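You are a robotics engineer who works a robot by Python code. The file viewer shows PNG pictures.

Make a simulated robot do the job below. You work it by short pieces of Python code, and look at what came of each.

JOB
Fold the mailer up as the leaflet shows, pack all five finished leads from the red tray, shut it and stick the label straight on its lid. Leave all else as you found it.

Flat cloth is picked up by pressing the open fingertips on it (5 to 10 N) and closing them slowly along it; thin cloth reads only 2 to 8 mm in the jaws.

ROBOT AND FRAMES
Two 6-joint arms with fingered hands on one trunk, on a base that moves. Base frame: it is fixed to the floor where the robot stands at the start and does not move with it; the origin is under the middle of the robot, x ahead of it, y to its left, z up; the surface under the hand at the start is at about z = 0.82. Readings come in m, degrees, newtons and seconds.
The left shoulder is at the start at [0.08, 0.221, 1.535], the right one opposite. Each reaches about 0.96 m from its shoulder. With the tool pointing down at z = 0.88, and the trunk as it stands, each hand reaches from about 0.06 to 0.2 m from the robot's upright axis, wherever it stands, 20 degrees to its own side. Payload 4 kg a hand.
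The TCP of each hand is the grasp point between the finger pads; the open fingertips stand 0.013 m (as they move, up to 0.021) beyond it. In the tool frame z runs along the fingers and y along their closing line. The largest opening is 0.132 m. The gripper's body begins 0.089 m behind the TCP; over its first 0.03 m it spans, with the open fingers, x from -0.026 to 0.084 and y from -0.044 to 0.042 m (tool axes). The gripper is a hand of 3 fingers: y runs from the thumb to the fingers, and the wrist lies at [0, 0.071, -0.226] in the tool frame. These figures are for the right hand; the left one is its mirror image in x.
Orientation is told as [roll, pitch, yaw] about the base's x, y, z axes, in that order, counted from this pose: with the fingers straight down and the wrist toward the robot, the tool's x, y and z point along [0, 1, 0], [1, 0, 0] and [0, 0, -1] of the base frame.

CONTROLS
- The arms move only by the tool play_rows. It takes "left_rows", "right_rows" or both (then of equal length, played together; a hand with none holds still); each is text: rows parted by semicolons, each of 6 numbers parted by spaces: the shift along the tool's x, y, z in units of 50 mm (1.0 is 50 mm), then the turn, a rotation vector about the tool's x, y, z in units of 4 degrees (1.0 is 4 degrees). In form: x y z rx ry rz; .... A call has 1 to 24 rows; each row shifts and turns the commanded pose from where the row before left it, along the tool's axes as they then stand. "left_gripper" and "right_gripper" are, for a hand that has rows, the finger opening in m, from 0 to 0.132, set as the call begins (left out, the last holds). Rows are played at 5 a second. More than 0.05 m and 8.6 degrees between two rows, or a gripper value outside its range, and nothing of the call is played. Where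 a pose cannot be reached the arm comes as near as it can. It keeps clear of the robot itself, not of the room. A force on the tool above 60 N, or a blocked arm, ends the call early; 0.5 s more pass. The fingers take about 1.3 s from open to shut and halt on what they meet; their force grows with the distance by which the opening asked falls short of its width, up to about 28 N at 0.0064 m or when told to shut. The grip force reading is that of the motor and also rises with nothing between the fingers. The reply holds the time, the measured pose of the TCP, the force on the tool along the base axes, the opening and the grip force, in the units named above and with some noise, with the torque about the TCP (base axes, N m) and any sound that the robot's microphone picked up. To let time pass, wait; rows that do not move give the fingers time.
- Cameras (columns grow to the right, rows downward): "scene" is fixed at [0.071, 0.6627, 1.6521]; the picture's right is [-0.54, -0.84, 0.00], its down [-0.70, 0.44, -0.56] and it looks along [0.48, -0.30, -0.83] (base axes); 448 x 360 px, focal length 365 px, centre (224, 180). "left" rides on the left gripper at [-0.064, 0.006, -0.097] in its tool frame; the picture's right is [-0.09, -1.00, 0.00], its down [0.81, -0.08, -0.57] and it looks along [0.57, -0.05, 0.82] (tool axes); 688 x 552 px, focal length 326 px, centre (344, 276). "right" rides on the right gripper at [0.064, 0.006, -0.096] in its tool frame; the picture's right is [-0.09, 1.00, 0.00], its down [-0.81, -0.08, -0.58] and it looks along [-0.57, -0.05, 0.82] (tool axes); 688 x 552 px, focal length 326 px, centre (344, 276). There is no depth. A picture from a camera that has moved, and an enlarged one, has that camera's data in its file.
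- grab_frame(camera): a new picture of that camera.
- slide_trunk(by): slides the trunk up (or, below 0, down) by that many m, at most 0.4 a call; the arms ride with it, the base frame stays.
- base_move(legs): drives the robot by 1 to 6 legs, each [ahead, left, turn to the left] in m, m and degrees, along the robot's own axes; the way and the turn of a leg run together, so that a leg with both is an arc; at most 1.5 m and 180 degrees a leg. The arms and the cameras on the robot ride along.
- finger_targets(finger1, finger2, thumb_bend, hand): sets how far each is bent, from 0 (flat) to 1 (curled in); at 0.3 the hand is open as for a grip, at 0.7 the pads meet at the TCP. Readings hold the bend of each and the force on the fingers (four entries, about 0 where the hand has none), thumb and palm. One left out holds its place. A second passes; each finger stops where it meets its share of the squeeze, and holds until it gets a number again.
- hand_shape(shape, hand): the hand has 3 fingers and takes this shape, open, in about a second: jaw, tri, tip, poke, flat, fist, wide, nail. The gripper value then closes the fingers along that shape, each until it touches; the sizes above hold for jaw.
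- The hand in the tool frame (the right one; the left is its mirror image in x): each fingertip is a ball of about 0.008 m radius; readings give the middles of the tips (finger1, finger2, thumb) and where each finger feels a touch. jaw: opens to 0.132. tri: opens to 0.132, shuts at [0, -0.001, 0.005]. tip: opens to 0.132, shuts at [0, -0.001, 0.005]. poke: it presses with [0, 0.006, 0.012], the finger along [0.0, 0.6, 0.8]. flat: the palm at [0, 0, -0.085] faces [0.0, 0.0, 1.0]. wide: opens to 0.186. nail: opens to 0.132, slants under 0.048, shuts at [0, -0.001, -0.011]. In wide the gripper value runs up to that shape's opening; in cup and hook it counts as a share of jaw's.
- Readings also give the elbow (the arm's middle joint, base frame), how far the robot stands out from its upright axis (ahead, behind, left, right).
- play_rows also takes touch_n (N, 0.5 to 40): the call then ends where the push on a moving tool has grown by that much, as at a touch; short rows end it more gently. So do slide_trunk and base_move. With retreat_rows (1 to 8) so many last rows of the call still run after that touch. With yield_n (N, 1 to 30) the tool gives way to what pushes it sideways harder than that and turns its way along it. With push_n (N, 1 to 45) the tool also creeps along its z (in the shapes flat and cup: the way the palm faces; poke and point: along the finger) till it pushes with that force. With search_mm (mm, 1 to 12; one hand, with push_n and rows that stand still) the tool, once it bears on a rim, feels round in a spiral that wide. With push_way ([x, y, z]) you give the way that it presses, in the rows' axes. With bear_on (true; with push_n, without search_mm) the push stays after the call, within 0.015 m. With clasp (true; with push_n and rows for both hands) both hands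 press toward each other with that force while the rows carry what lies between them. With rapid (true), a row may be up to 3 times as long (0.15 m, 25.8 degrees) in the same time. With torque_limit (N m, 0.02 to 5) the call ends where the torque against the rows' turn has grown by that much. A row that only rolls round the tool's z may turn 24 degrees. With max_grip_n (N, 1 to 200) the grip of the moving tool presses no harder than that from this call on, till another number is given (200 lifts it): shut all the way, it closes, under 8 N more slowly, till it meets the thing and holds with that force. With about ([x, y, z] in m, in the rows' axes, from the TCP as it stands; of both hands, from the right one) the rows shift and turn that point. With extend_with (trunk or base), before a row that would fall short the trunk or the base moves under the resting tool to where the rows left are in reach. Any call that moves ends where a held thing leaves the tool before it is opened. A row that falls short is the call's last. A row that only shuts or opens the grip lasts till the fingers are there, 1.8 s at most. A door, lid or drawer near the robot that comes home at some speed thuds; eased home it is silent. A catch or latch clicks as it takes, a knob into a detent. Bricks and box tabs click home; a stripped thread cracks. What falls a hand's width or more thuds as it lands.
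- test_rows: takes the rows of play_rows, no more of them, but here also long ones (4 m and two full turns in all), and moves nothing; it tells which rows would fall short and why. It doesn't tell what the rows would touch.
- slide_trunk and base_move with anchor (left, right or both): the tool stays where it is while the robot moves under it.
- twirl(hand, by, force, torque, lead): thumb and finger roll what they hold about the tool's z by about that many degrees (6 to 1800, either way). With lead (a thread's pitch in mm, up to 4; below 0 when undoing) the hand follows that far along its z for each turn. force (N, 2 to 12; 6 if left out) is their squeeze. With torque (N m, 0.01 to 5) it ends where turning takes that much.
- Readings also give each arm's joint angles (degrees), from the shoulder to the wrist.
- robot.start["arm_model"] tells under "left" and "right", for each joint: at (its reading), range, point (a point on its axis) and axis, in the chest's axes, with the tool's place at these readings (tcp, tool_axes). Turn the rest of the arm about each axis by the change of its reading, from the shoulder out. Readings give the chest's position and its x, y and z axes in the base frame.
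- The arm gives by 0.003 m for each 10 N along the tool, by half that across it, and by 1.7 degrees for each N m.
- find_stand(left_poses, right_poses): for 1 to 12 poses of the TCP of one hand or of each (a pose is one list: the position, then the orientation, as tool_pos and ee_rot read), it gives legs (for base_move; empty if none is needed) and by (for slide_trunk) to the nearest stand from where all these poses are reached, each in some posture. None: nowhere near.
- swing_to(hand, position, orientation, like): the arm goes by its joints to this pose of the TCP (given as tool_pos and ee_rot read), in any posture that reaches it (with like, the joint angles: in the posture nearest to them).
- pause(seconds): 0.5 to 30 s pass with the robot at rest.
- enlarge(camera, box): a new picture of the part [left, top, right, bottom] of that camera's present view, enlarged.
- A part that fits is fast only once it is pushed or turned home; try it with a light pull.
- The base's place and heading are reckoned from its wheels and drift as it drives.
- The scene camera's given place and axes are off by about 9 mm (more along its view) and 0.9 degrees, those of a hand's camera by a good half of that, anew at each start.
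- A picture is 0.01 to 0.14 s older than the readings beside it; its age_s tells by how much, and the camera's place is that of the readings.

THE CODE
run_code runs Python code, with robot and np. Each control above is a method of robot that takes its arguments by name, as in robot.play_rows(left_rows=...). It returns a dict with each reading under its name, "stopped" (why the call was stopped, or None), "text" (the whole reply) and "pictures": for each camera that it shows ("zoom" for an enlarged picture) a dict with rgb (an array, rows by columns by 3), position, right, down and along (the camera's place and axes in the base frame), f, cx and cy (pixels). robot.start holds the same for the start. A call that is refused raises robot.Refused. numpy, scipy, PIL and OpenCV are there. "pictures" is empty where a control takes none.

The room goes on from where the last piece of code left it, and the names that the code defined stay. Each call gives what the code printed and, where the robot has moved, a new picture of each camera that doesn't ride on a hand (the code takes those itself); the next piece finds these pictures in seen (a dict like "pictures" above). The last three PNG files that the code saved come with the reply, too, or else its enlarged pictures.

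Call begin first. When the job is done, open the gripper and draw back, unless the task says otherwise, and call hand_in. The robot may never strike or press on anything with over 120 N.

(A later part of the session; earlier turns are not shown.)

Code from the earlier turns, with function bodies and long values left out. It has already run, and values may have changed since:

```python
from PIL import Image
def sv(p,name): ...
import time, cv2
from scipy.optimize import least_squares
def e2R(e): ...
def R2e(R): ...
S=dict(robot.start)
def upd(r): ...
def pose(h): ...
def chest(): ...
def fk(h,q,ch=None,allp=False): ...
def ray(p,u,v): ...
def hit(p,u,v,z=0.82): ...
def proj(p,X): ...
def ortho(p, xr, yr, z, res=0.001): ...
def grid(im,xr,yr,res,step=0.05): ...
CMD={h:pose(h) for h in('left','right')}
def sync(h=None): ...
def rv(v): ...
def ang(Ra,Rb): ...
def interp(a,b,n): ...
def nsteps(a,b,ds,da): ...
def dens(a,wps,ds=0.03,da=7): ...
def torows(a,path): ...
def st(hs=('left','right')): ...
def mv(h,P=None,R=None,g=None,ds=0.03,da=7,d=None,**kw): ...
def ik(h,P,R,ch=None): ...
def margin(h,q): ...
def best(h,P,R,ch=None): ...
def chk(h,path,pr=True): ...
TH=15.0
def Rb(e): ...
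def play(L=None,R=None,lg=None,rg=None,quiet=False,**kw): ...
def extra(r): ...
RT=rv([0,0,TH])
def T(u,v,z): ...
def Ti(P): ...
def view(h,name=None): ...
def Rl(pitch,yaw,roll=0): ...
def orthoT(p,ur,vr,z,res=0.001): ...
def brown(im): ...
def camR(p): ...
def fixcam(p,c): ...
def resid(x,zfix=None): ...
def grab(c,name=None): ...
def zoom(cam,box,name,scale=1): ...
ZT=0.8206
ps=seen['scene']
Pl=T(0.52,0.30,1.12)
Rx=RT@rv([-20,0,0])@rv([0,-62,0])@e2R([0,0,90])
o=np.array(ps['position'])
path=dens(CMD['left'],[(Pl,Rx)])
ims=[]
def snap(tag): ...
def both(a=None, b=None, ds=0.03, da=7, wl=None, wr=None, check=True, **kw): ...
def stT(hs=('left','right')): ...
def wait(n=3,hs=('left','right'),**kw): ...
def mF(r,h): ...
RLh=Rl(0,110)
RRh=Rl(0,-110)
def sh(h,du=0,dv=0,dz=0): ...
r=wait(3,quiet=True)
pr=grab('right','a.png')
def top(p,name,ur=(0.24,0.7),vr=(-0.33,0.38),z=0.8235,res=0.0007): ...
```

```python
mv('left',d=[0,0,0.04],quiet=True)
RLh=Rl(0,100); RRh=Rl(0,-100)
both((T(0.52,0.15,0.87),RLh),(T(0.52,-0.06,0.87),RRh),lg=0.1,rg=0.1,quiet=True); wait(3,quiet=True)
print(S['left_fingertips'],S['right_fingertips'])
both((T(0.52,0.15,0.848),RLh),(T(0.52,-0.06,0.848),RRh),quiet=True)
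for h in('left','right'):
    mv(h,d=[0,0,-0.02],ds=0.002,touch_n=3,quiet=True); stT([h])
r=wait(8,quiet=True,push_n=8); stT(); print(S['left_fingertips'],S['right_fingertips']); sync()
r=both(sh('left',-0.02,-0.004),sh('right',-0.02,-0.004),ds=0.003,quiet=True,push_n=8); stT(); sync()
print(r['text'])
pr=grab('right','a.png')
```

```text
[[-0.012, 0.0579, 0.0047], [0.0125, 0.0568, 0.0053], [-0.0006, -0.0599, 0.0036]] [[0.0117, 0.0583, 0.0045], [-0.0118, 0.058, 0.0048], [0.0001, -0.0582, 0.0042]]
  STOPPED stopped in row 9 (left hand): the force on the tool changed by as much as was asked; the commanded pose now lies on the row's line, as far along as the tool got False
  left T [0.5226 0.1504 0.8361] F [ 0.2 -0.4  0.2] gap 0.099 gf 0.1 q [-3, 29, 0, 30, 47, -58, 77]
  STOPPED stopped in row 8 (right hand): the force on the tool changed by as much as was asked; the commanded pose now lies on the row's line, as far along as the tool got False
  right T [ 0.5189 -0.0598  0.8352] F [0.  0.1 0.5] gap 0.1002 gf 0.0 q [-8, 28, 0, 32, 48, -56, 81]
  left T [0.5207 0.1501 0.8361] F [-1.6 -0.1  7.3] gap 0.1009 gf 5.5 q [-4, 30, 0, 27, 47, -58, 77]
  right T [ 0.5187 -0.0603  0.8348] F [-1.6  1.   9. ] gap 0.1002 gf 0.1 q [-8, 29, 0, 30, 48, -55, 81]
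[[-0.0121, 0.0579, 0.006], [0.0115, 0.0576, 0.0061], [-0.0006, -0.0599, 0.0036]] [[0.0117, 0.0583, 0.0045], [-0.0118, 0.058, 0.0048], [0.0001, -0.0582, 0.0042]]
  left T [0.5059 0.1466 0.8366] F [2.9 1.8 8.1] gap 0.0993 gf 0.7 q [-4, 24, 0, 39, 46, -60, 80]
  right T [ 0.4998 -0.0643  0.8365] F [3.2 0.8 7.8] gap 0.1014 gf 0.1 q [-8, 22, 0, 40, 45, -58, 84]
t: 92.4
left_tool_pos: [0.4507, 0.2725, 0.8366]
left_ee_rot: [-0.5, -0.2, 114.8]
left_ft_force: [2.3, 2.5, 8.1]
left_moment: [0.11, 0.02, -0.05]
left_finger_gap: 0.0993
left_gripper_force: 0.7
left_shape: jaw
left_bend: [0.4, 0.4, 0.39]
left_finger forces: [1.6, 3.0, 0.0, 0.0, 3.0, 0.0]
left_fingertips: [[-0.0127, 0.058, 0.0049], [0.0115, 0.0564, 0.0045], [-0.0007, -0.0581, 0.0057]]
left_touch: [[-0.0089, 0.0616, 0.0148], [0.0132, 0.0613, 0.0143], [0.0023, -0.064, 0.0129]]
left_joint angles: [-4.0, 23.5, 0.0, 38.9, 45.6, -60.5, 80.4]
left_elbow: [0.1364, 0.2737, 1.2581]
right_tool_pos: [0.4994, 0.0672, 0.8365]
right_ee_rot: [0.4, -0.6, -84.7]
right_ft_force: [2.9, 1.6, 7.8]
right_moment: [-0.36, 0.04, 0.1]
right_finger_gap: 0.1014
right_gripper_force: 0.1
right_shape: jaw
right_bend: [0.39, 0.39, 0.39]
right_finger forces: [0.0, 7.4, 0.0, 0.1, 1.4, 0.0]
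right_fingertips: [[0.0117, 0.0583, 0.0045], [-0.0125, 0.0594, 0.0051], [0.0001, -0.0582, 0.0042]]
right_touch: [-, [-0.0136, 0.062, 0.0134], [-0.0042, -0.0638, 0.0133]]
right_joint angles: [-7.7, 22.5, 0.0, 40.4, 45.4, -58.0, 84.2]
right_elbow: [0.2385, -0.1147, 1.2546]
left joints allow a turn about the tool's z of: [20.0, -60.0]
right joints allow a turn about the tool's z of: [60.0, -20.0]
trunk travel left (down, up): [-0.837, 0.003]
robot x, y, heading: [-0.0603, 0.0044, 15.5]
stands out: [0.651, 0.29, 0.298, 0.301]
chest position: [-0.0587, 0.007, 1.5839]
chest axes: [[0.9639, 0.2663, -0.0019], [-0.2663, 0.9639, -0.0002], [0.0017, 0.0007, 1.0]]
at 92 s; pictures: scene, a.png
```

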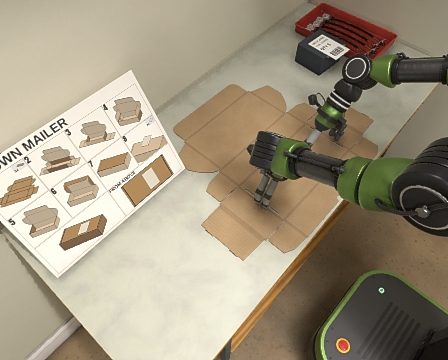

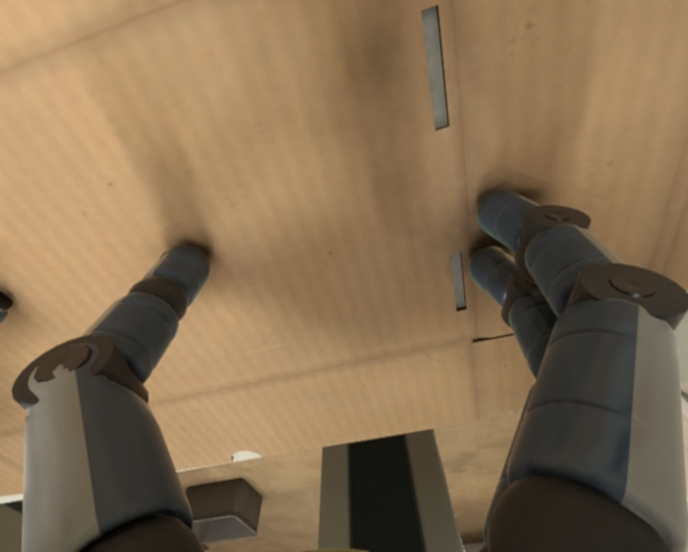

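```python
top(pr,'b.png',ur=(0.3,0.62),vr=(-0.2,0.1),res=0.0004)
zoom('scene',[160,70,390,270],'c.png',2);
```

```text
at 92 s; pictures: b.png, c.png
```

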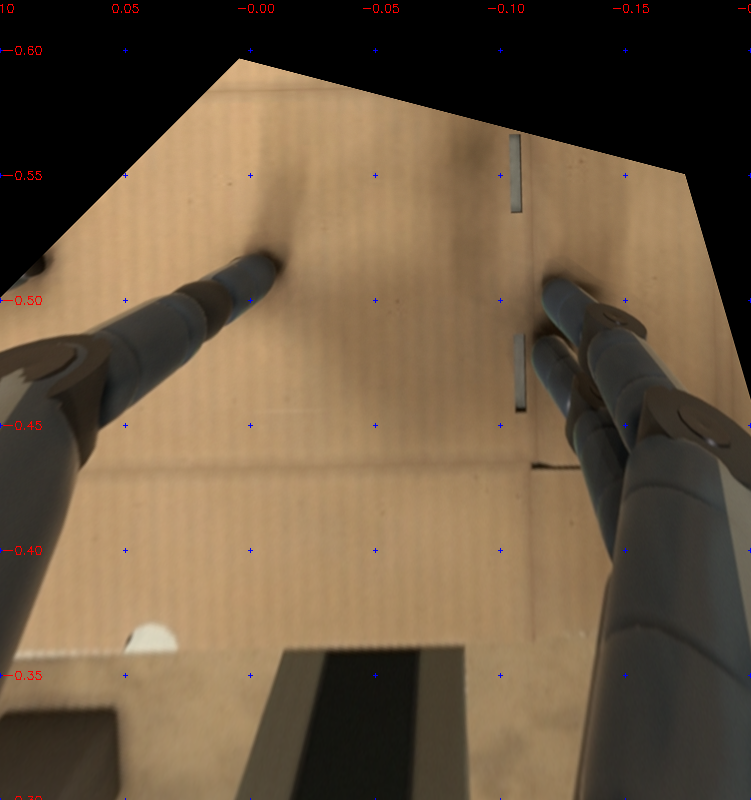

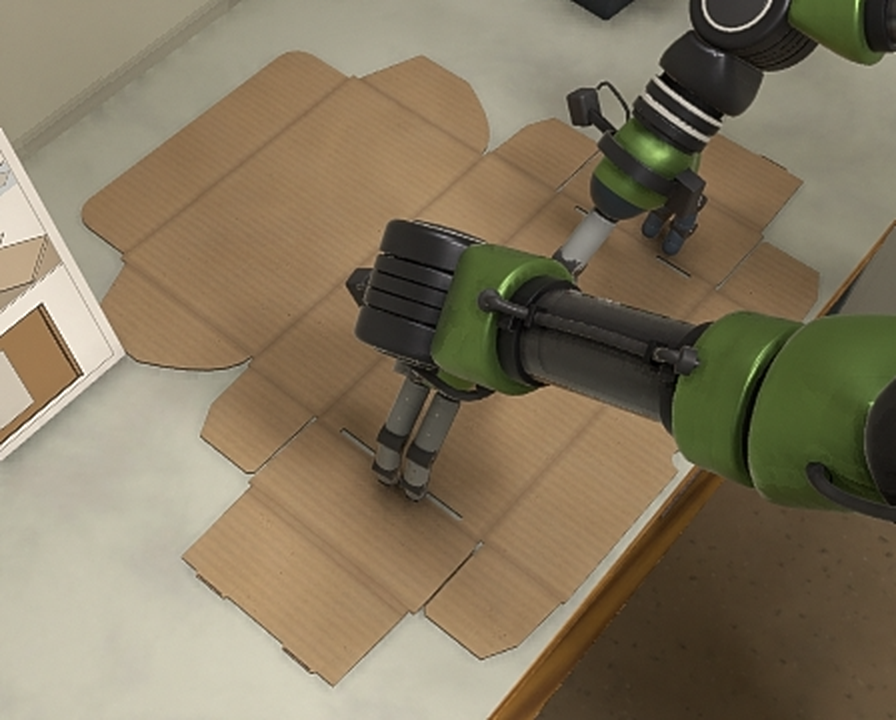

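```python
both(sh('left',dz=0.08),sh('right',dz=0.08),quiet=True)
upd(robot.hand_shape(shape='nail',hand='left')); wait(5,('left',),lg=0.045,quiet=True); print(S['left_fingertips'],S['left_bend'])
p=grab('left','a.png')
P,R=pose('left'); 
c=proj(p,P+R@np.array([0,0,-0.011])); print(c)
zoom('left',[int(c[0]-170),int(c[1]-136),int(c[0]+170),int(c[1]+136)],'b.png',1.5)
upd(robot.hand_shape(shape='jaw',hand='left')); wait(5,('left',),lg=0.045,quiet=True); print(S['left_fingertips'],S['left_bend'])
zoom('left',[int(c[0]-170),int(c[1]-136),int(c[0]+170),int(c[1]+136)],'c.png',1.5);
```

```text
STOPPED stopped in row 3 (left hand): the held thing left the tool; the commanded pose is now the measured one False
[[-0.0116, 0.0295, -0.0117], [0.0115, 0.0307, -0.0105], [0.0001, -0.0306, -0.0123]] [0.6, 0.6, 0.48]
[329.0155 305.3163]
[[-0.0116, 0.0293, 0.0051], [0.0118, 0.0298, 0.0044], [0.0001, -0.0318, 0.0036]] [0.57, 0.56, 0.56]
at 101 s; pictures: scene, a.png, b.png, c.png
```

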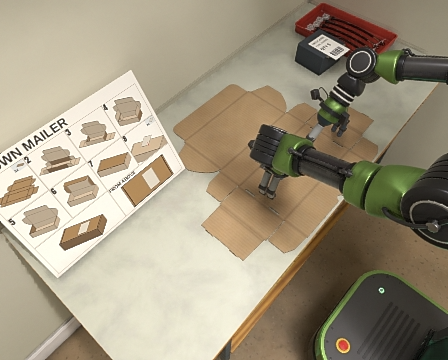

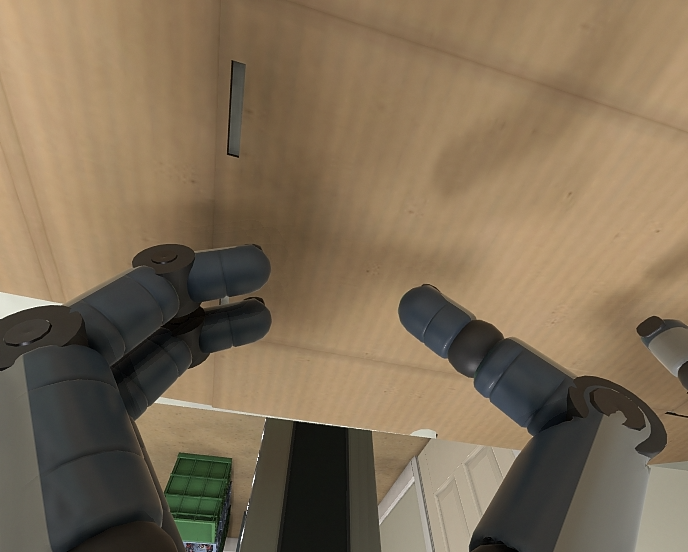

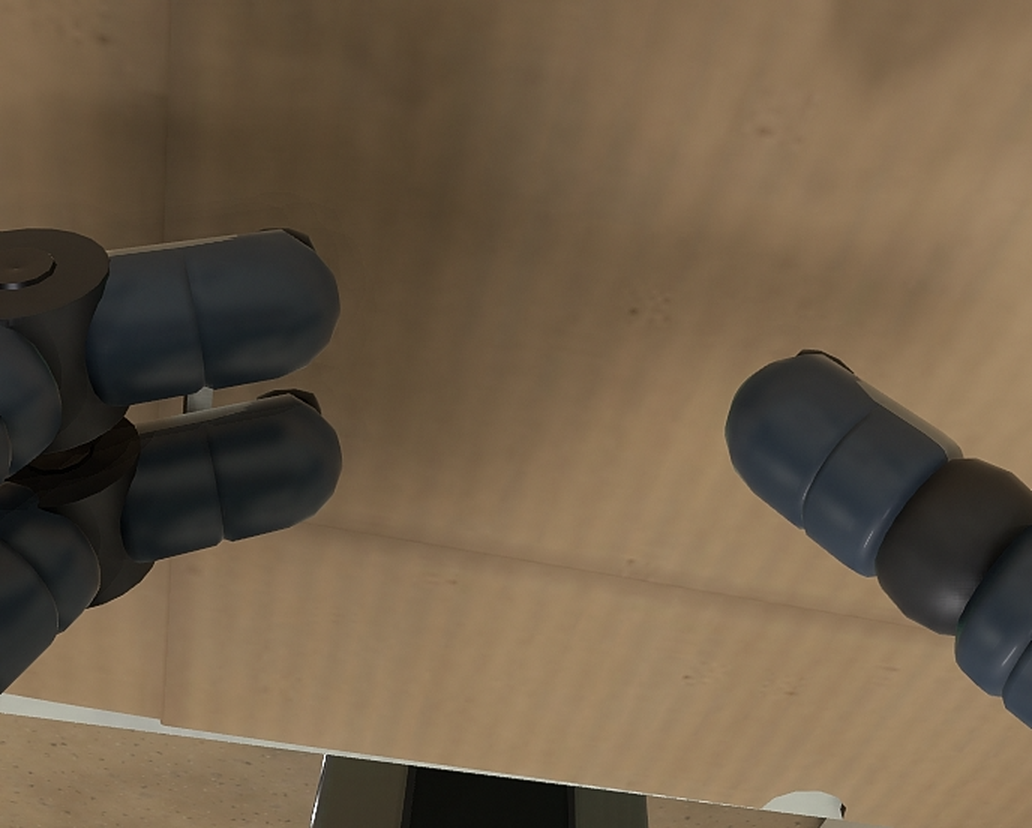

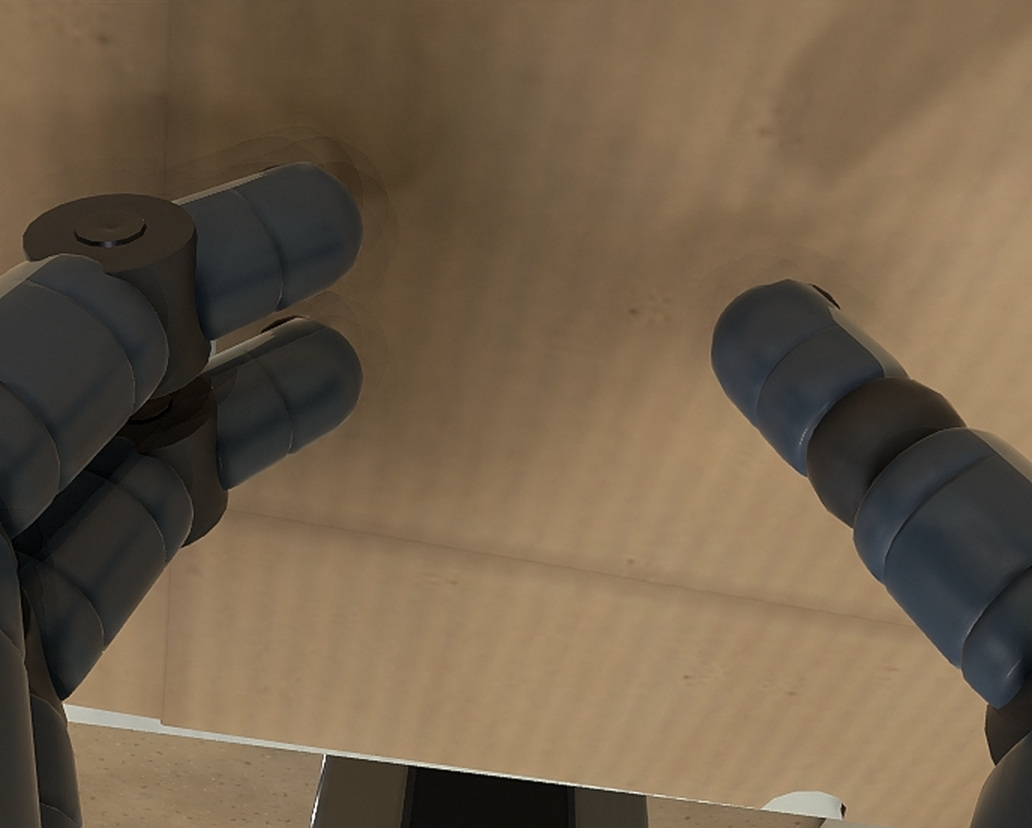

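```python
stT()
both((T(0.52,0.15,0.87),RLh),(T(0.52,-0.06,0.87),RRh),lg=0.132,rg=0.132,quiet=True); wait(5,quiet=True)
both((T(0.52,0.15,0.846),RLh),(T(0.52,-0.06,0.846),RRh),quiet=True)
for h in('left','right'):
    mv(h,d=[0,0,-0.02],ds=0.002,touch_n=3,quiet=True); stT([h])
r=wait(8,quiet=True,push_n=5); stT(); sync(); print(r.get('left_touch'),r.get('right_touch'))
r=both(sh('left',-0.02,-0.004),sh('right',-0.02,-0.004),ds=0.003,quiet=True,push_n=5); stT(); sync()
print(r.get('left_touch'),r.get('right_touch'))
pr=grab('right'); top(pr,'b.png',ur=(0.3,0.62),vr=(-0.2,0.1),res=0.0004)
```

```text
left T [0.5008 0.1458 0.8553] F [-0.   0.2 -0.2] gap 0.0455 gf 0.0 q [-4, 20, 0, 48, 44, -65, 85]
  right T [ 0.4983 -0.0643  0.8559] F [0.2 0.3 0.1] gap 0.1009 gf 0.0 q [-8, 19, 0, 50, 44, -62, 89]
  STOPPED stopped in row 7 (left hand): the force on the tool changed by as much as was asked; the commanded pose now lies on the row's line, as far along as the tool got False
  left T [0.5189 0.15   0.835 ] F [0.3 0.  1.9] gap 0.1316 gf 0.0 q [-3, 28, 0, 31, 47, -59, 77]
  STOPPED stopped in row 8 (right hand): the force on the tool changed by as much as was asked; the commanded pose now lies on the row's line, as far along as the tool got False
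  right T [ 0.5187 -0.0592  0.836 ] F [0.1 1.1 2.2] gap 0.1321 gf 0.1 q [-8, 28, 0, 31, 48, -55, 81]
  left T [0.5192 0.1501 0.8346] F [-1.4  1.8  5.3] gap 0.1316 gf 0.0 q [-3, 29, 0, 29, 47, -58, 76]
  right T [ 0.5188 -0.059   0.8339] F [-1.8  0.8  5.6] gap 0.1309 gf 0.0 q [-8, 29, 0, 29, 48, -54, 80]
[[-0.0117, 0.0739, 0.0117], [0.0121, 0.0739, 0.012], [0.0001, -0.0755, 0.0126]] [[0.0113, 0.0739, 0.0119], [-0.0121, 0.0743, 0.0121], [0.0006, -0.0747, 0.0108]]
  left T [0.4999 0.1468 0.8363] F [2.2 1.  4.9] gap 0.1314 gf 0.2 q [-4, 23, 0, 40, 46, -61, 81]
  right T [ 0.5006 -0.0631  0.8344] F [2.8 0.6 6.8] gap 0.1322 gf 0.1 q [-8, 23, 0, 40, 46, -58, 84]
[[-0.0111, 0.0735, 0.0113], [0.0112, 0.0739, 0.0113], [0.0004, -0.0751, 0.012]] [[0.0115, 0.0747, 0.0128], [-0.0112, 0.0741, 0.012], [-0.0002, -0.0746, 0.0124]]
at 112 s; pictures: scene, b.png
```

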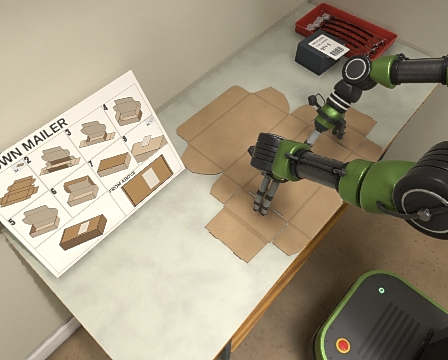

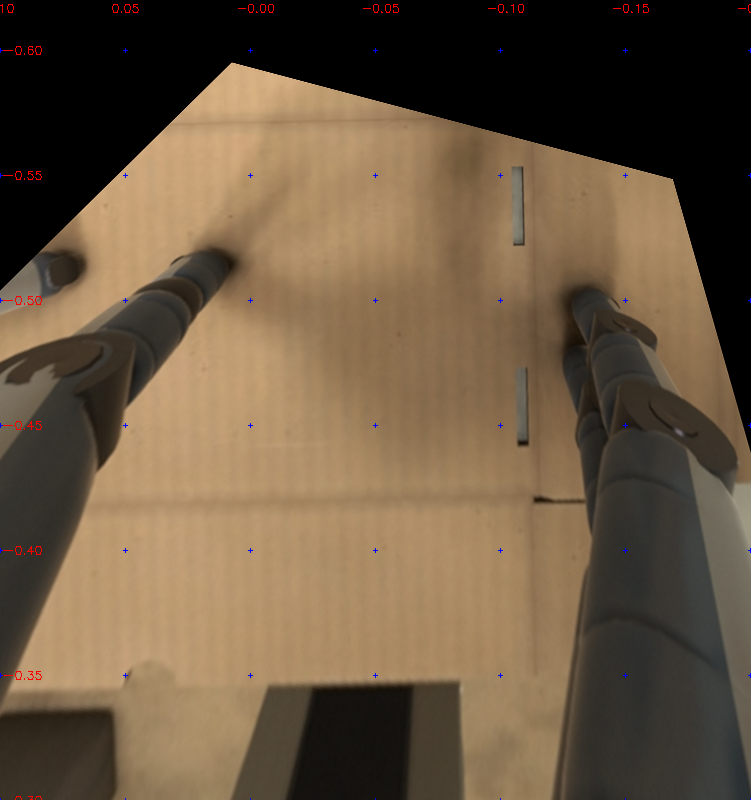

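```python
r=both(sh('left',-0.04,-0.006),sh('right',-0.04,-0.006),ds=0.003,quiet=True,push_n=5); stT(); sync()
def up(h,dz,**kw):
    tgt=CMD[h][0]+[0,0,dz]
    for k in range(3):
        r=mv(h,tgt,quiet=True,**kw)
        if not r['stopped']: break
    return r
up('left',0.04);up('right',0.08)
both((T(0.49,0.11,0.86),Rl(0,95)),(T(0.40,-0.13,1.0),Rl(35,-90)),quiet=True); wait(3,quiet=True)
pr=grab('right','a.png'); top(pr,'b.png')
```

```text
left T [0.4597 0.1414 0.8334] F [ 1.4 -0.1  5.8] gap 0.1309 gf 0.0 q [-5, 14, 0, 54, 44, -63, 85]
  right T [ 0.4603 -0.0698  0.8357] F [ 3.2 -0.2  5.2] gap 0.1312 gf 0.1 q [-8, 13, 0, 54, 44, -61, 87]
at 122 s; pictures: scene, a.png, b.png
```

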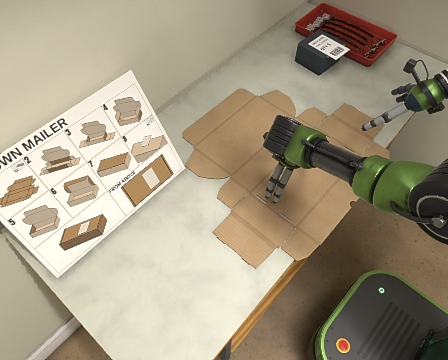

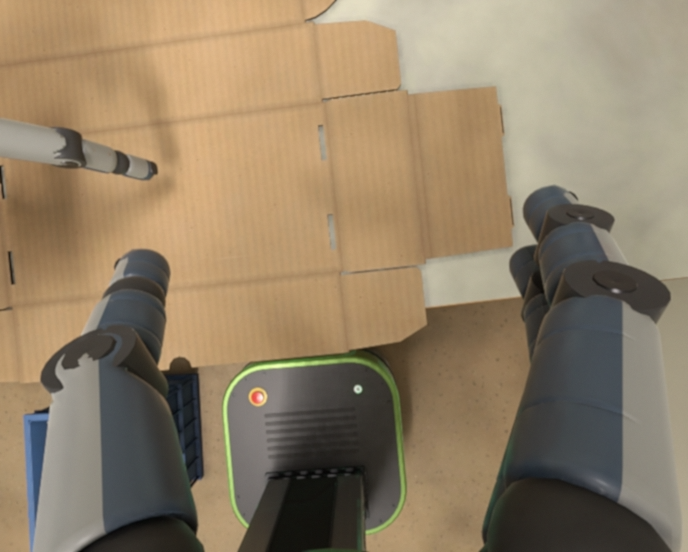

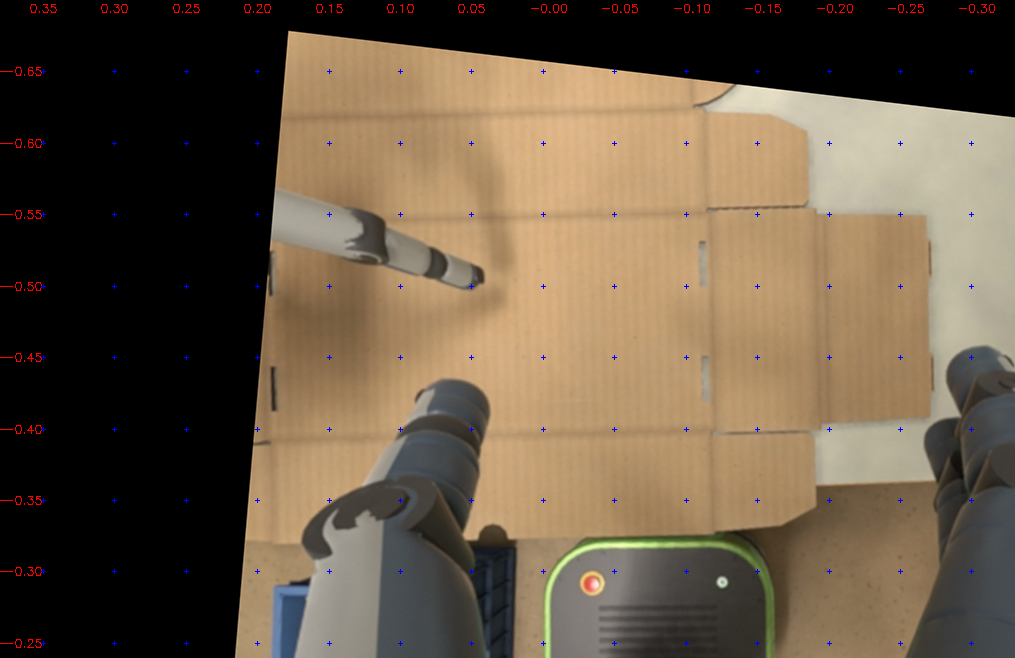

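```python
r=upd(robot.slide_trunk(by=-0.12,anchor='both')); extra(r); sync(); stT()
both((T(0.505,0.105,0.846),Rl(0,91)),None,quiet=True)
mv('left',d=[0,0,-0.02],ds=0.002,touch_n=3,quiet=True)
r=wait(8,('left',),quiet=True,push_n=15,bear_on=True); sync('left'); stT(['left'])
Rp=Rl(65,-90)
both(None,(T(0.27,-0.06,0.795),Rp),wr=[(T(0.28,-0.08,0.92),Rl(55,-90))],rg=0.0); stT(); print(S['right_fingertips'])
both(None,(T(0.333,-0.06,0.795),Rp),ds=0.01,touch_n=4); stT()
pr=grab('right','a.png')
```

```text
left T [0.4882 0.1079 0.859 ] F [-0.3 -0.   0. ] gap 0.1321 gf 0.0 q [-8, 13, 0, 80, 39, -84, 102]
  right T [ 0.3988 -0.1292  0.9971] F [0.2 0.8 0.3] gap 0.1319 gf 0.0 q [0, -20, 0, 130, 40, -79, 81]
  STOPPED stopped in row 8 (left hand): the force on the tool changed by as much as was asked; the commanded pose now lies on the row's line, as far along as the tool got False
  left T [0.505  0.1067 0.8344] F [-2.3  1.9 16.6] gap 0.1318 gf 0.0 q [-8, 18, 0, 69, 40, -82, 95]
Traceback (most recent call last):
  File "code22", line 7, in <module>
    both(None,(T(0.27,-0.06,0.795),Rp),wr=[(T(0.28,-0.08,0.92),Rl(55,-90))],rg=0.0); stT(); print(S['right_fingertips'])
    ~~~~^^^^^^^^^^^^^^^^^^^^^^^^^^^^^^^^^^^^^^^^^^^^^^^^^^^^^^^^^^^^^^^^^^^^^^^^^^^
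  File "code15", line 13, in both
    if m<1: raise Exception('margin %s %.1f %s'%(h,m,[round(best(h,*x)[1]) for x in p]))
            ^^^^^^^^^^^^^^^^^^^^^^^^^^^^^^^^^^^^^^^^^^^^^^^^^^^^^^^^^^^^^^^^^^^^^^^^^^^^
Exception: margin right -0.6 [18, 18, 20, 23, 22, 24, 25, -1, 13, 17]
at 129 s; pictures: scene
```

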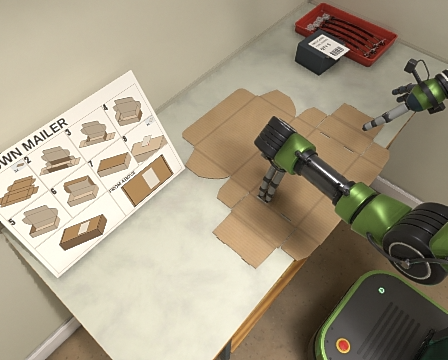

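```python
def track(h,path,q0=None,ch=None):
    q=np.array(S[h+'_joint angles'] if q0 is None else q0,float); out=[]
    for p in path:
        s=ik(h,*p,ch=ch)
        if not s: out.append(None); continue
        s=[x.copy() for x in s]
        for x in s:
            for j in(4,6): x[j]=q[j]+(x[j]-q[j]+180)%360-180
        q=min(s,key=lambda x:np.abs(x-q).sum()); out.append(q)
    return out
def chk(h,path,pr=True):
    qs=track(h,path); m=min(-99 if q is None else margin(h,q) for q in qs)
    if pr: print(h,'min margin',round(m,1),'end q',None if qs[-1] is None else np.round(qs[-1]))
    return m
path=dens(CMD['right'],[(T(0.28,-0.08,0.92),Rl(55,-90)),(T(0.27,-0.06,0.795),Rp)])
for q in track('right',path): print(np.round(q))
for pit,yaw in((50,-90),(60,-60),(60,-30),(70,-30),(70,0),(60,0)):
    print(pit,yaw,[np.round(best('right',T(u,-0.06,z),Rl(pit,yaw))[0]).tolist() for u,z in((0.29,0.795),(0.39,0.88))])
```

```text
[ -2. -25.   0. 129.  41. -70.  76.]
[ -6. -32.   0. 129.  42. -59.  70.]
[-11. -37.   0. 127.  45. -48.  65.]
[-19. -41.   0. 124.  47. -34.  62.]
[-31. -44.   0. 120.  45. -18.  65.]
[-36. -42.   0. 114.  51. -10.  58.]
[-40. -41.   0. 107.  87.  -3.  23.]
[-45. -38.   0. 100.  15.   6.  95.]
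[-50. -35.   0.  93.  29.  14.  82.]
[-55. -32.   0.  85.  33.  21.  79.]
50 -90 [[-34.0, -32.0, 0.0, 95.0, 74.0, -12.0, 38.0], [-18.0, -25.0, 0.0, 107.0, 47.0, -35.0, 61.0]]
60 -60 [[-39.0, -32.0, 0.0, 95.0, 24.0, -16.0, 61.0], [-21.0, -25.0, 0.0, 107.0, 31.0, -41.0, 47.0]]
60 -30 [[-43.0, -30.0, 0.0, 98.0, -3.0, -38.0, 66.0], [-26.0, -23.0, 0.0, 109.0, 8.0, -57.0, 44.0]]
70 -30 [[-51.0, -30.0, 0.0, 92.0, -27.0, -29.0, 90.0], [-29.0, -25.0, 0.0, 105.0, 1.0, -42.0, 47.0]]
70 0 [[-58.0, -27.0, 0.0, 92.0, -32.0, -54.0, 75.0], [-37.0, -22.0, 0.0, 105.0, -20.0, -60.0, 44.0]]
60 0 [[-51.0, -27.0, 0.0, 98.0, -18.0, -60.0, 58.0], [-33.0, -19.0, 0.0, 108.0, -11.0, -72.0, 35.0]]
at 129 s; pictures: none, as the robot has not moved
```

```python
Rp=Rl(45,-80)
print(RT.T@Rp)
both(None,(T(0.285,-0.07,0.785),Rp),wr=[(T(0.29,-0.08,0.90),Rp)],rg=0.0); stT(); print(S['right_fingertips'])
both(None,(T(0.329,-0.07,0.778),Rp),ds=0.01,touch_n=4); stT()
pr=grab('right','a.png')
```

```text
[[ 0.6964  0.1228  0.7071]
 [ 0.1736 -0.9848  0.    ]
 [ 0.6964  0.1228 -0.7071]]
  >> left_still pressing with: 15
  >> left_touch: [[-0.0115, 0.0742, 0.0105], [0.0105, 0.0748, 0.011], [0.0001, -0.0756, 0.0103]]
  left T [0.5052 0.1069 0.8343] F [-2.3  1.8 14.5] gap 0.1313 gf 0.2 q [-8, 18, 0, 69, 40, -82, 95]
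  right T [ 0.2855 -0.071   0.784 ] F [ 1.1 -0.1  0.1] gap 0.0425 gf 0.0 q [-28, -33, 0, 98, 51, -26, 53]
[[0.0124, 0.0293, 0.0057], [-0.0126, 0.0226, 0.0059], [-0.0006, -0.0351, 0.0052]]
  >> left_still pressing with: 15
  >> left_touch: [[-0.0122, 0.0745, 0.0113], [0.0104, 0.0751, 0.0111], [0.0004, -0.0748, 0.0116]]
  left T [0.5053 0.1069 0.8348] F [-1.   1.4 16. ] gap 0.1321 gf 0.1 q [-8, 18, 0, 69, 40, -82, 95]
  right T [ 0.3296 -0.0697  0.7776] F [ 0.6 -0.2  0.6] gap 0.0 gf 28.3 q [-20, -27, 0, 94, 53, -32, 47]
at 136 s; pictures: scene, a.png
```

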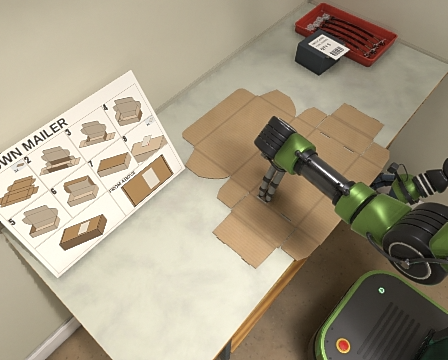

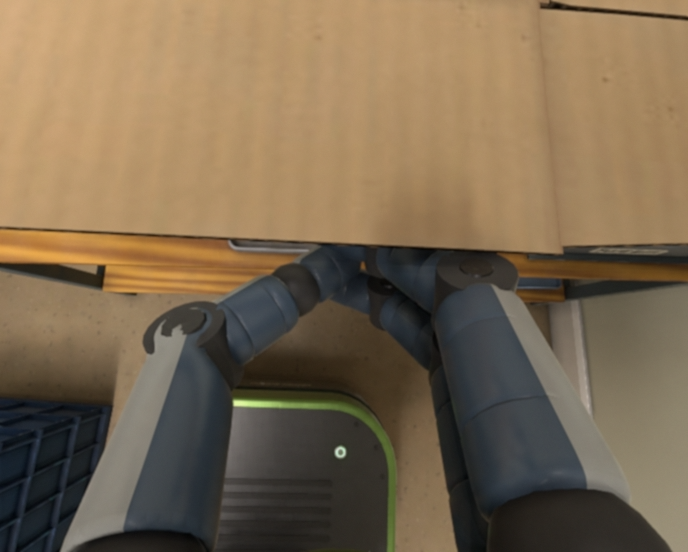

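```python
def steps(h,pts,R=None,ds=0.006,n=3,**kw):
    for P in pts:
        r=mv(h,P,R,ds=ds,quiet=True,**kw)
        if r['stopped']: stT([h]); return r
        r=wait(n,(h,),quiet=True)
        print(Ti(S[h+'_tool_pos']),'F',mF(r,h),'other',mF(r,'left' if h=='right' else 'right'),[l for l in r['text'].split('\n') if 'sound' in l or 'heard' in l])
    return r
r=steps('right',[T(0.329,-0.07,z) for z in(0.79,0.80,0.815,0.83,0.848)],touch_n=15)
pr=grab('right','a.png'); zoom('scene',[200,110,400,280],'b.png',2);
```

```text
[ 0.329  -0.071   0.7898] F [-0.57  0.28 -2.14] other [-1.42  0.71 15.07] []
[ 0.3297 -0.0708  0.7998] F [-1.09 -0.34 -3.15] other [-1.22  0.64 15.76] []
[ 0.329  -0.0706  0.8156] F [-1.68 -0.93 -3.27] other [ 0.39 -0.71 14.04] []
[ 0.3309 -0.07    0.83  ] F [-1.5  -0.59 -4.01] other [ 0.76 -1.14 15.23] []
[ 0.3304 -0.0699  0.8483] F [-1.6  -1.05 -4.28] other [ 1.08 -0.1  15.55] []
at 146 s; pictures: scene, a.png, b.png
```

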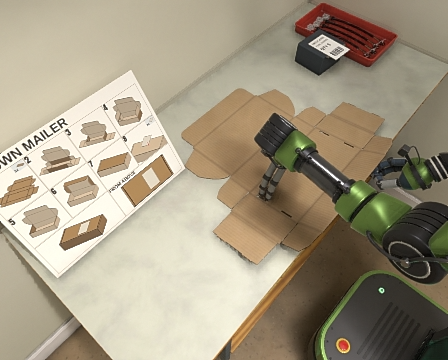

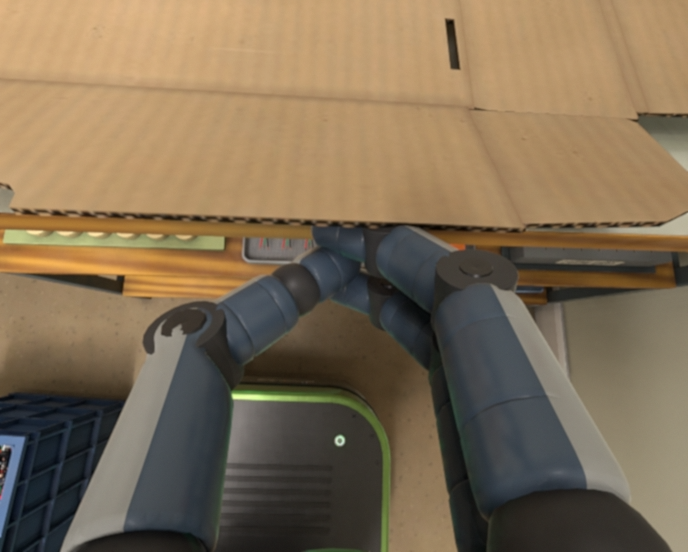

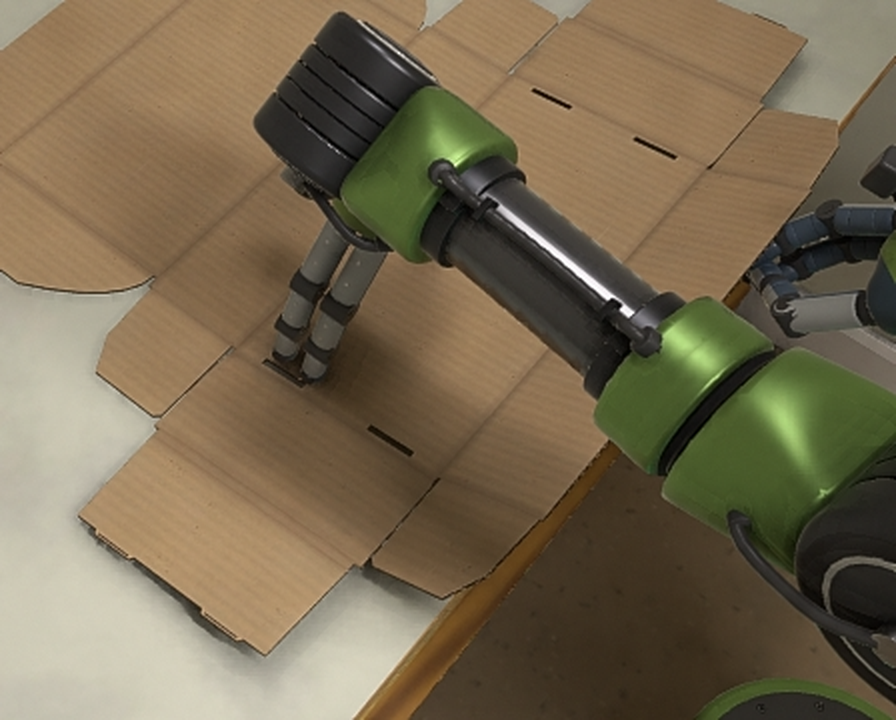

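```python
r=steps('right',[T(0.329,-0.07,z) for z in(0.83,0.815,0.80,0.79,0.778)])
up('left',0.015)
mv('left',T(0.44,0.10,0.846),quiet=True)
mv('left',d=[0,0,-0.02],ds=0.002,touch_n=3,quiet=True)
r=wait(8,('left',),quiet=True,push_n=18,bear_on=True); sync('left'); stT(['left'])
r=steps('right',[T(0.329,-0.07,z) for z in(0.79,0.80,0.815,0.83,0.848)],touch_n=15)
pr=grab('right','a.png'); zoom('scene',[200,110,400,280],'b.png',2);
```

```text
[ 0.3279 -0.0717  0.8304] F [-2.78 -1.85 -3.37] other [ 2.12 -0.21 14.56] []
[ 0.3282 -0.0698  0.816 ] F [-3.82 -2.11 -2.03] other [ 1.55 -1.08 15.54] []
[ 0.3298 -0.0695  0.8008] F [-1.71 -0.04 -0.38] other [ 0.91 -1.41 15.63] []
[ 0.3303 -0.0697  0.7912] F [ 0.14 -0.04  0.12] other [ 1.05 -1.72 15.7 ] []
[ 0.3289 -0.0706  0.7778] F [-0.09  0.22  0.31] other [ 1.27 -0.92 16.18] []
  STOPPED stopped in row 5 (left hand): the force on the tool changed by as much as was asked; the commanded pose now lies on the row's line, as far along as the tool got False
  left T [0.4411 0.0986 0.8339] F [-1.9  1.4 16.8] gap 0.1313 gf 0.1 q [-10, 7, 0, 83, 39, -83, 99]
[ 0.3292 -0.0688  0.7896] F [-0.25  0.23  0.14] other [-1.89  2.29 17.08] []
[ 0.3303 -0.0694  0.8008] F [-0.56  0.41 -1.1 ] other [-2.19  2.98 17.68] []
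[ 0.3303 -0.0695  0.816 ] F [-1.01 -0.46 -3.64] other [-2.06  1.81 18.59] []
[ 0.328  -0.0687  0.8305] F [-2.25 -0.51 -3.65] other [-0.69  1.34 17.79] []
[ 0.3304 -0.0699  0.847 ] F [-2.31  0.47 -4.82] other [ 0.22 -0.13 17.97] []
at 173 s; pictures: scene, a.png, b.png
```

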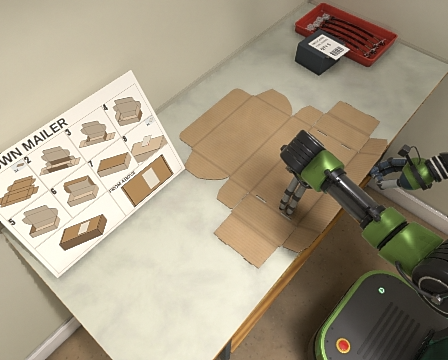

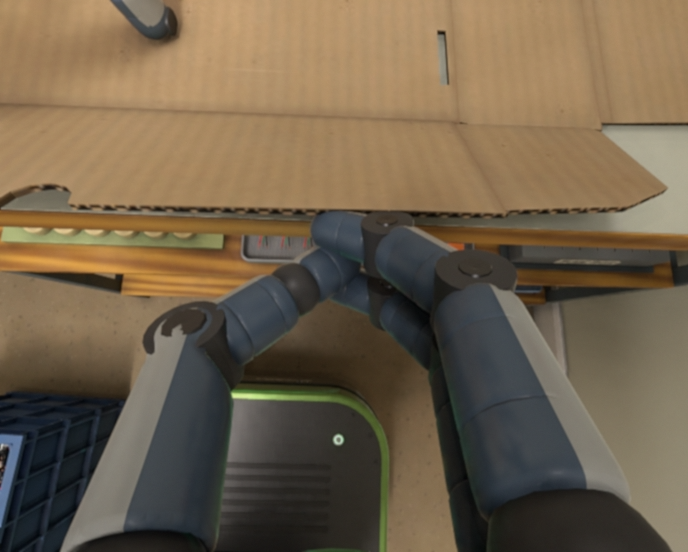

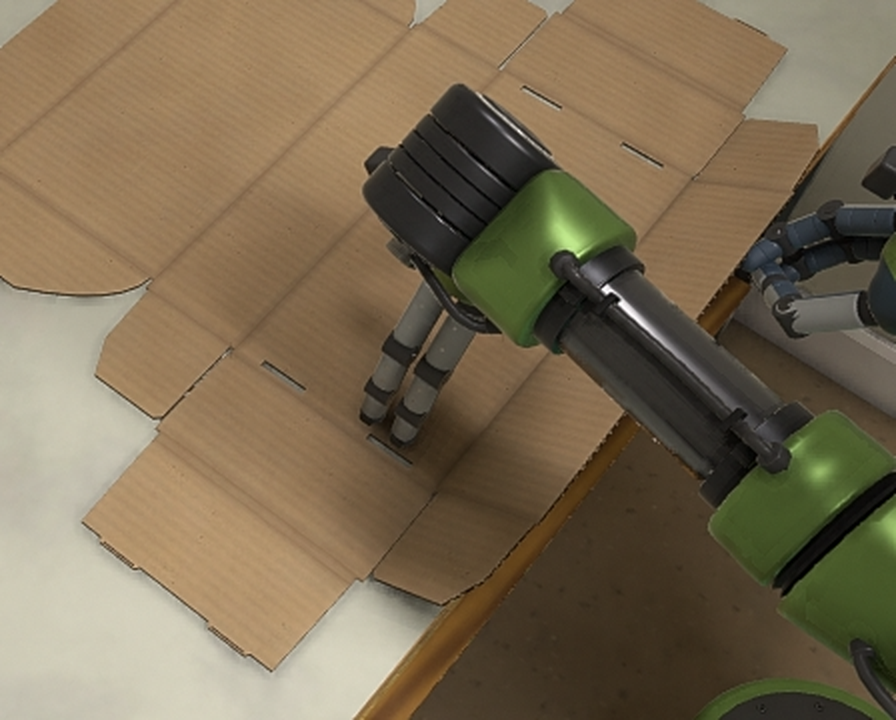

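```python
ZB=0.8236
BOX=np.array([0.475,0.038,1.0])
def Bx(a,b,z,box=None):
    u,v,t=BOX if box is None else box; t=np.radians(t)
    return T(u+a*np.cos(t)-b*np.sin(t),v+a*np.sin(t)+b*np.cos(t),ZT+z)
def Bi(P):
    u,v,z=Ti(P); t=np.radians(BOX[2]); u-=BOX[0]; v-=BOX[1]
    return np.array([u*np.cos(t)+v*np.sin(t),-u*np.sin(t)+v*np.cos(t),z-ZT])
def Bd(d): return rv([0,0,TH+BOX[2]])@np.array(d,float)
def BR(pitch,yaw,roll=0): return rv([0,0,BOX[2]])@Rl(pitch,yaw,roll)
def fitbox(obs,set_=True):
    global BOX
    s=least_squares(lambda x:np.concatenate([proj(p,Bx(*q,box=x))-uv for p,q,uv in obs]),BOX,x_scale=[.001,.001,.3])
    print('box',s.x,'res',np.round(s.fun,1))
    if set_: BOX=s.x
fitbox([(pr,(-0.0405,-0.151,0.003),(443,57)),(pr,(-0.0765,-0.157,0.003),(461,123)),(pr,(-0.0765,-0.232,0.003),(603,126))])
print(Ti(hit(pr,0,104,ZB)),Ti(hit(pr,461,123,ZB)))
```

```text
box [0.4744 0.038  4.1961] res [-0.4  0.8 -1.2 -0.9  1.7 -0. ]
[0.3971 0.0863 0.8236] [ 0.4091 -0.1248  0.8236]
at 173 s; pictures: none, as the robot has not moved
```

```python
BOX=np.array([0.4762,0.037,3.4])
tip1=np.array([0.012,0.002,0.003])
def frontP(th,r=0.055,off=0.0115,b=-0.10,R=None):
    R=Rp if R is None else R; t=np.radians(th)
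    a=-0.0765-r*np.cos(t)-off*np.sin(t); z=0.0015+r*np.sin(t)-off*np.cos(t)
    return Bx(a,b,z)-R@tip1
print(Bi(pose('right')[0]),[Bi(frontP(t)) for t in(45,60,90)])
r=steps('right',[frontP(t) for t in(48,60,70,80,90)],touch_n=15)
pr=grab('right','a.png'); zoom('scene',[200,110,400,280],'b.png',2);
```

```text
[-0.1519 -0.0981  0.0264] [array([-0.1342, -0.0995,  0.0258]), array([-0.1247, -0.0995,  0.0369]), array([-0.0987, -0.0995,  0.05  ])]
[ 0.3484 -0.0698  0.8499] F [-7.73 -2.19 -0.6 ] other [ 4.7   0.76 17.13] []
[ 0.3572 -0.0702  0.8576] F [-6.42 -1.56 -0.86] other [ 3.58 -1.08 18.77] []
[ 0.3646 -0.0694  0.8642] F [-5.46 -1.78 -1.61] other [ 3.23 -0.4  18.89] []
[ 0.3713 -0.0698  0.8689] F [-6.18 -1.42 -1.34] other [ 3.95 -1.34 18.98] []
[ 0.3818 -0.0693  0.8715] F [-5.98 -0.67 -0.45] other [ 3.15 -0.63 18.16] []
at 183 s; pictures: scene, a.png, b.png
```

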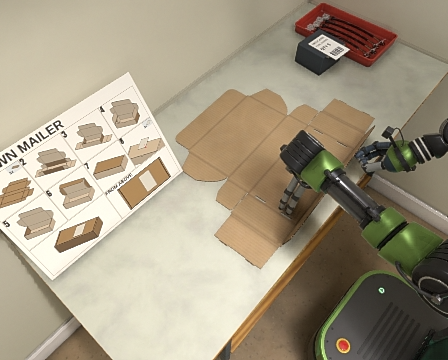

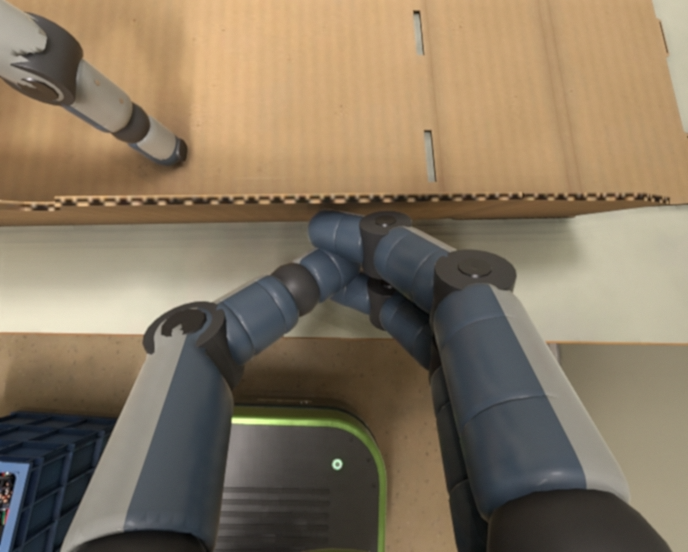

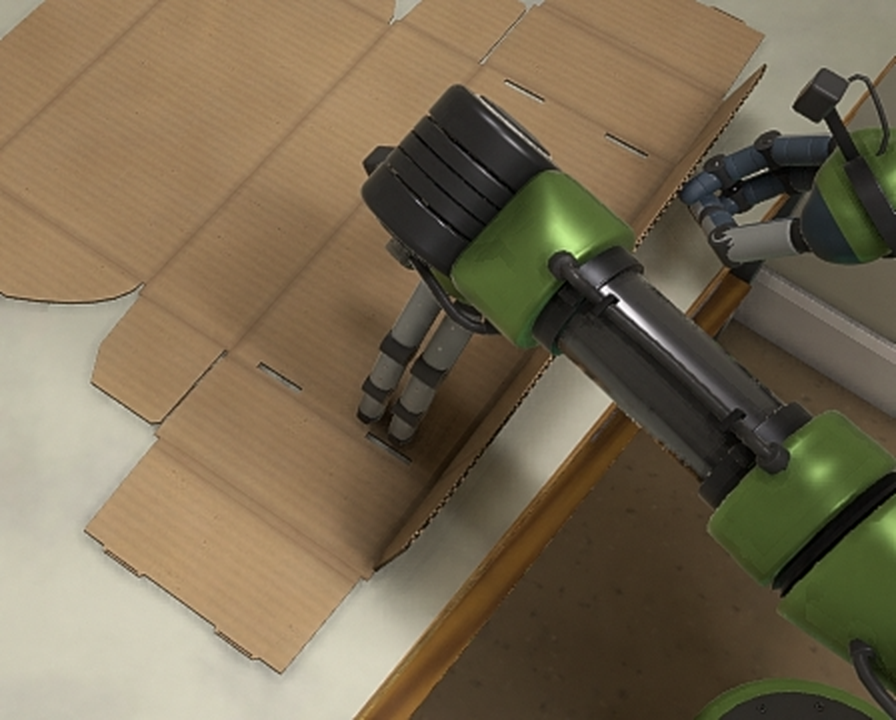

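```python
fitbox([(pr,(-0.0405,-0.151,0.003),(430,155)),(pr,(0.0405,-0.151,0.003),(419,32))])
def ang_from(p,uv,crease_a,Hh,sign):
    # panel hinged along b at a=crease_a; returns angle from flat, and b
    def f(x): 
        t=np.radians(x[0]); return proj(p,Bx(crease_a+sign*Hh*np.cos(t),x[1],0.0015+Hh*np.sin(t)))-uv
    return least_squares(f,[80,0],x_scale=[1,.001]).x
print(ang_from(pr,(400,198),-0.0765,0.0715,-1))
P0=CMD['right'][0]
r=steps('right',[P0+T(-d,0,-d*0.15) for d in(0.004,0.008,0.012,0.018,0.026,0.04)])
pr=grab('right','a.png'); zoom('scene',[100,60,400,300],'b.png',2);
```

```text
box [0.4849 0.0393 5.2137] res [-0.   0.5  0.  -0.6]
[75.0854 -0.1144]
[ 0.3803 -0.0689  0.8705] F [-3.69 -0.32 -0.97] other [ 3.11 -0.67 18.9 ] []
[ 0.3758 -0.0685  0.8705] F [-2.51 -0.77 -1.84] other [ 2.93 -0.43 19.56] []
[ 0.3718 -0.0682  0.8695] F [-1.55 -0.75 -1.7 ] other [ 2.38 -0.48 19.28] []
[ 0.3654 -0.0682  0.8682] F [-0.79 -0.68 -1.32] other [ 2.63 -0.09 18.28] []
[ 0.3598 -0.0687  0.8663] F [-0.47 -0.18 -0.2 ] other [ 2.57 -0.94 17.56] []
[ 0.3447 -0.068   0.8661] F [0.23 0.35 0.11] other [ 2.77 -0.47 18.15] []
at 192 s; pictures: scene, a.png, b.png
```

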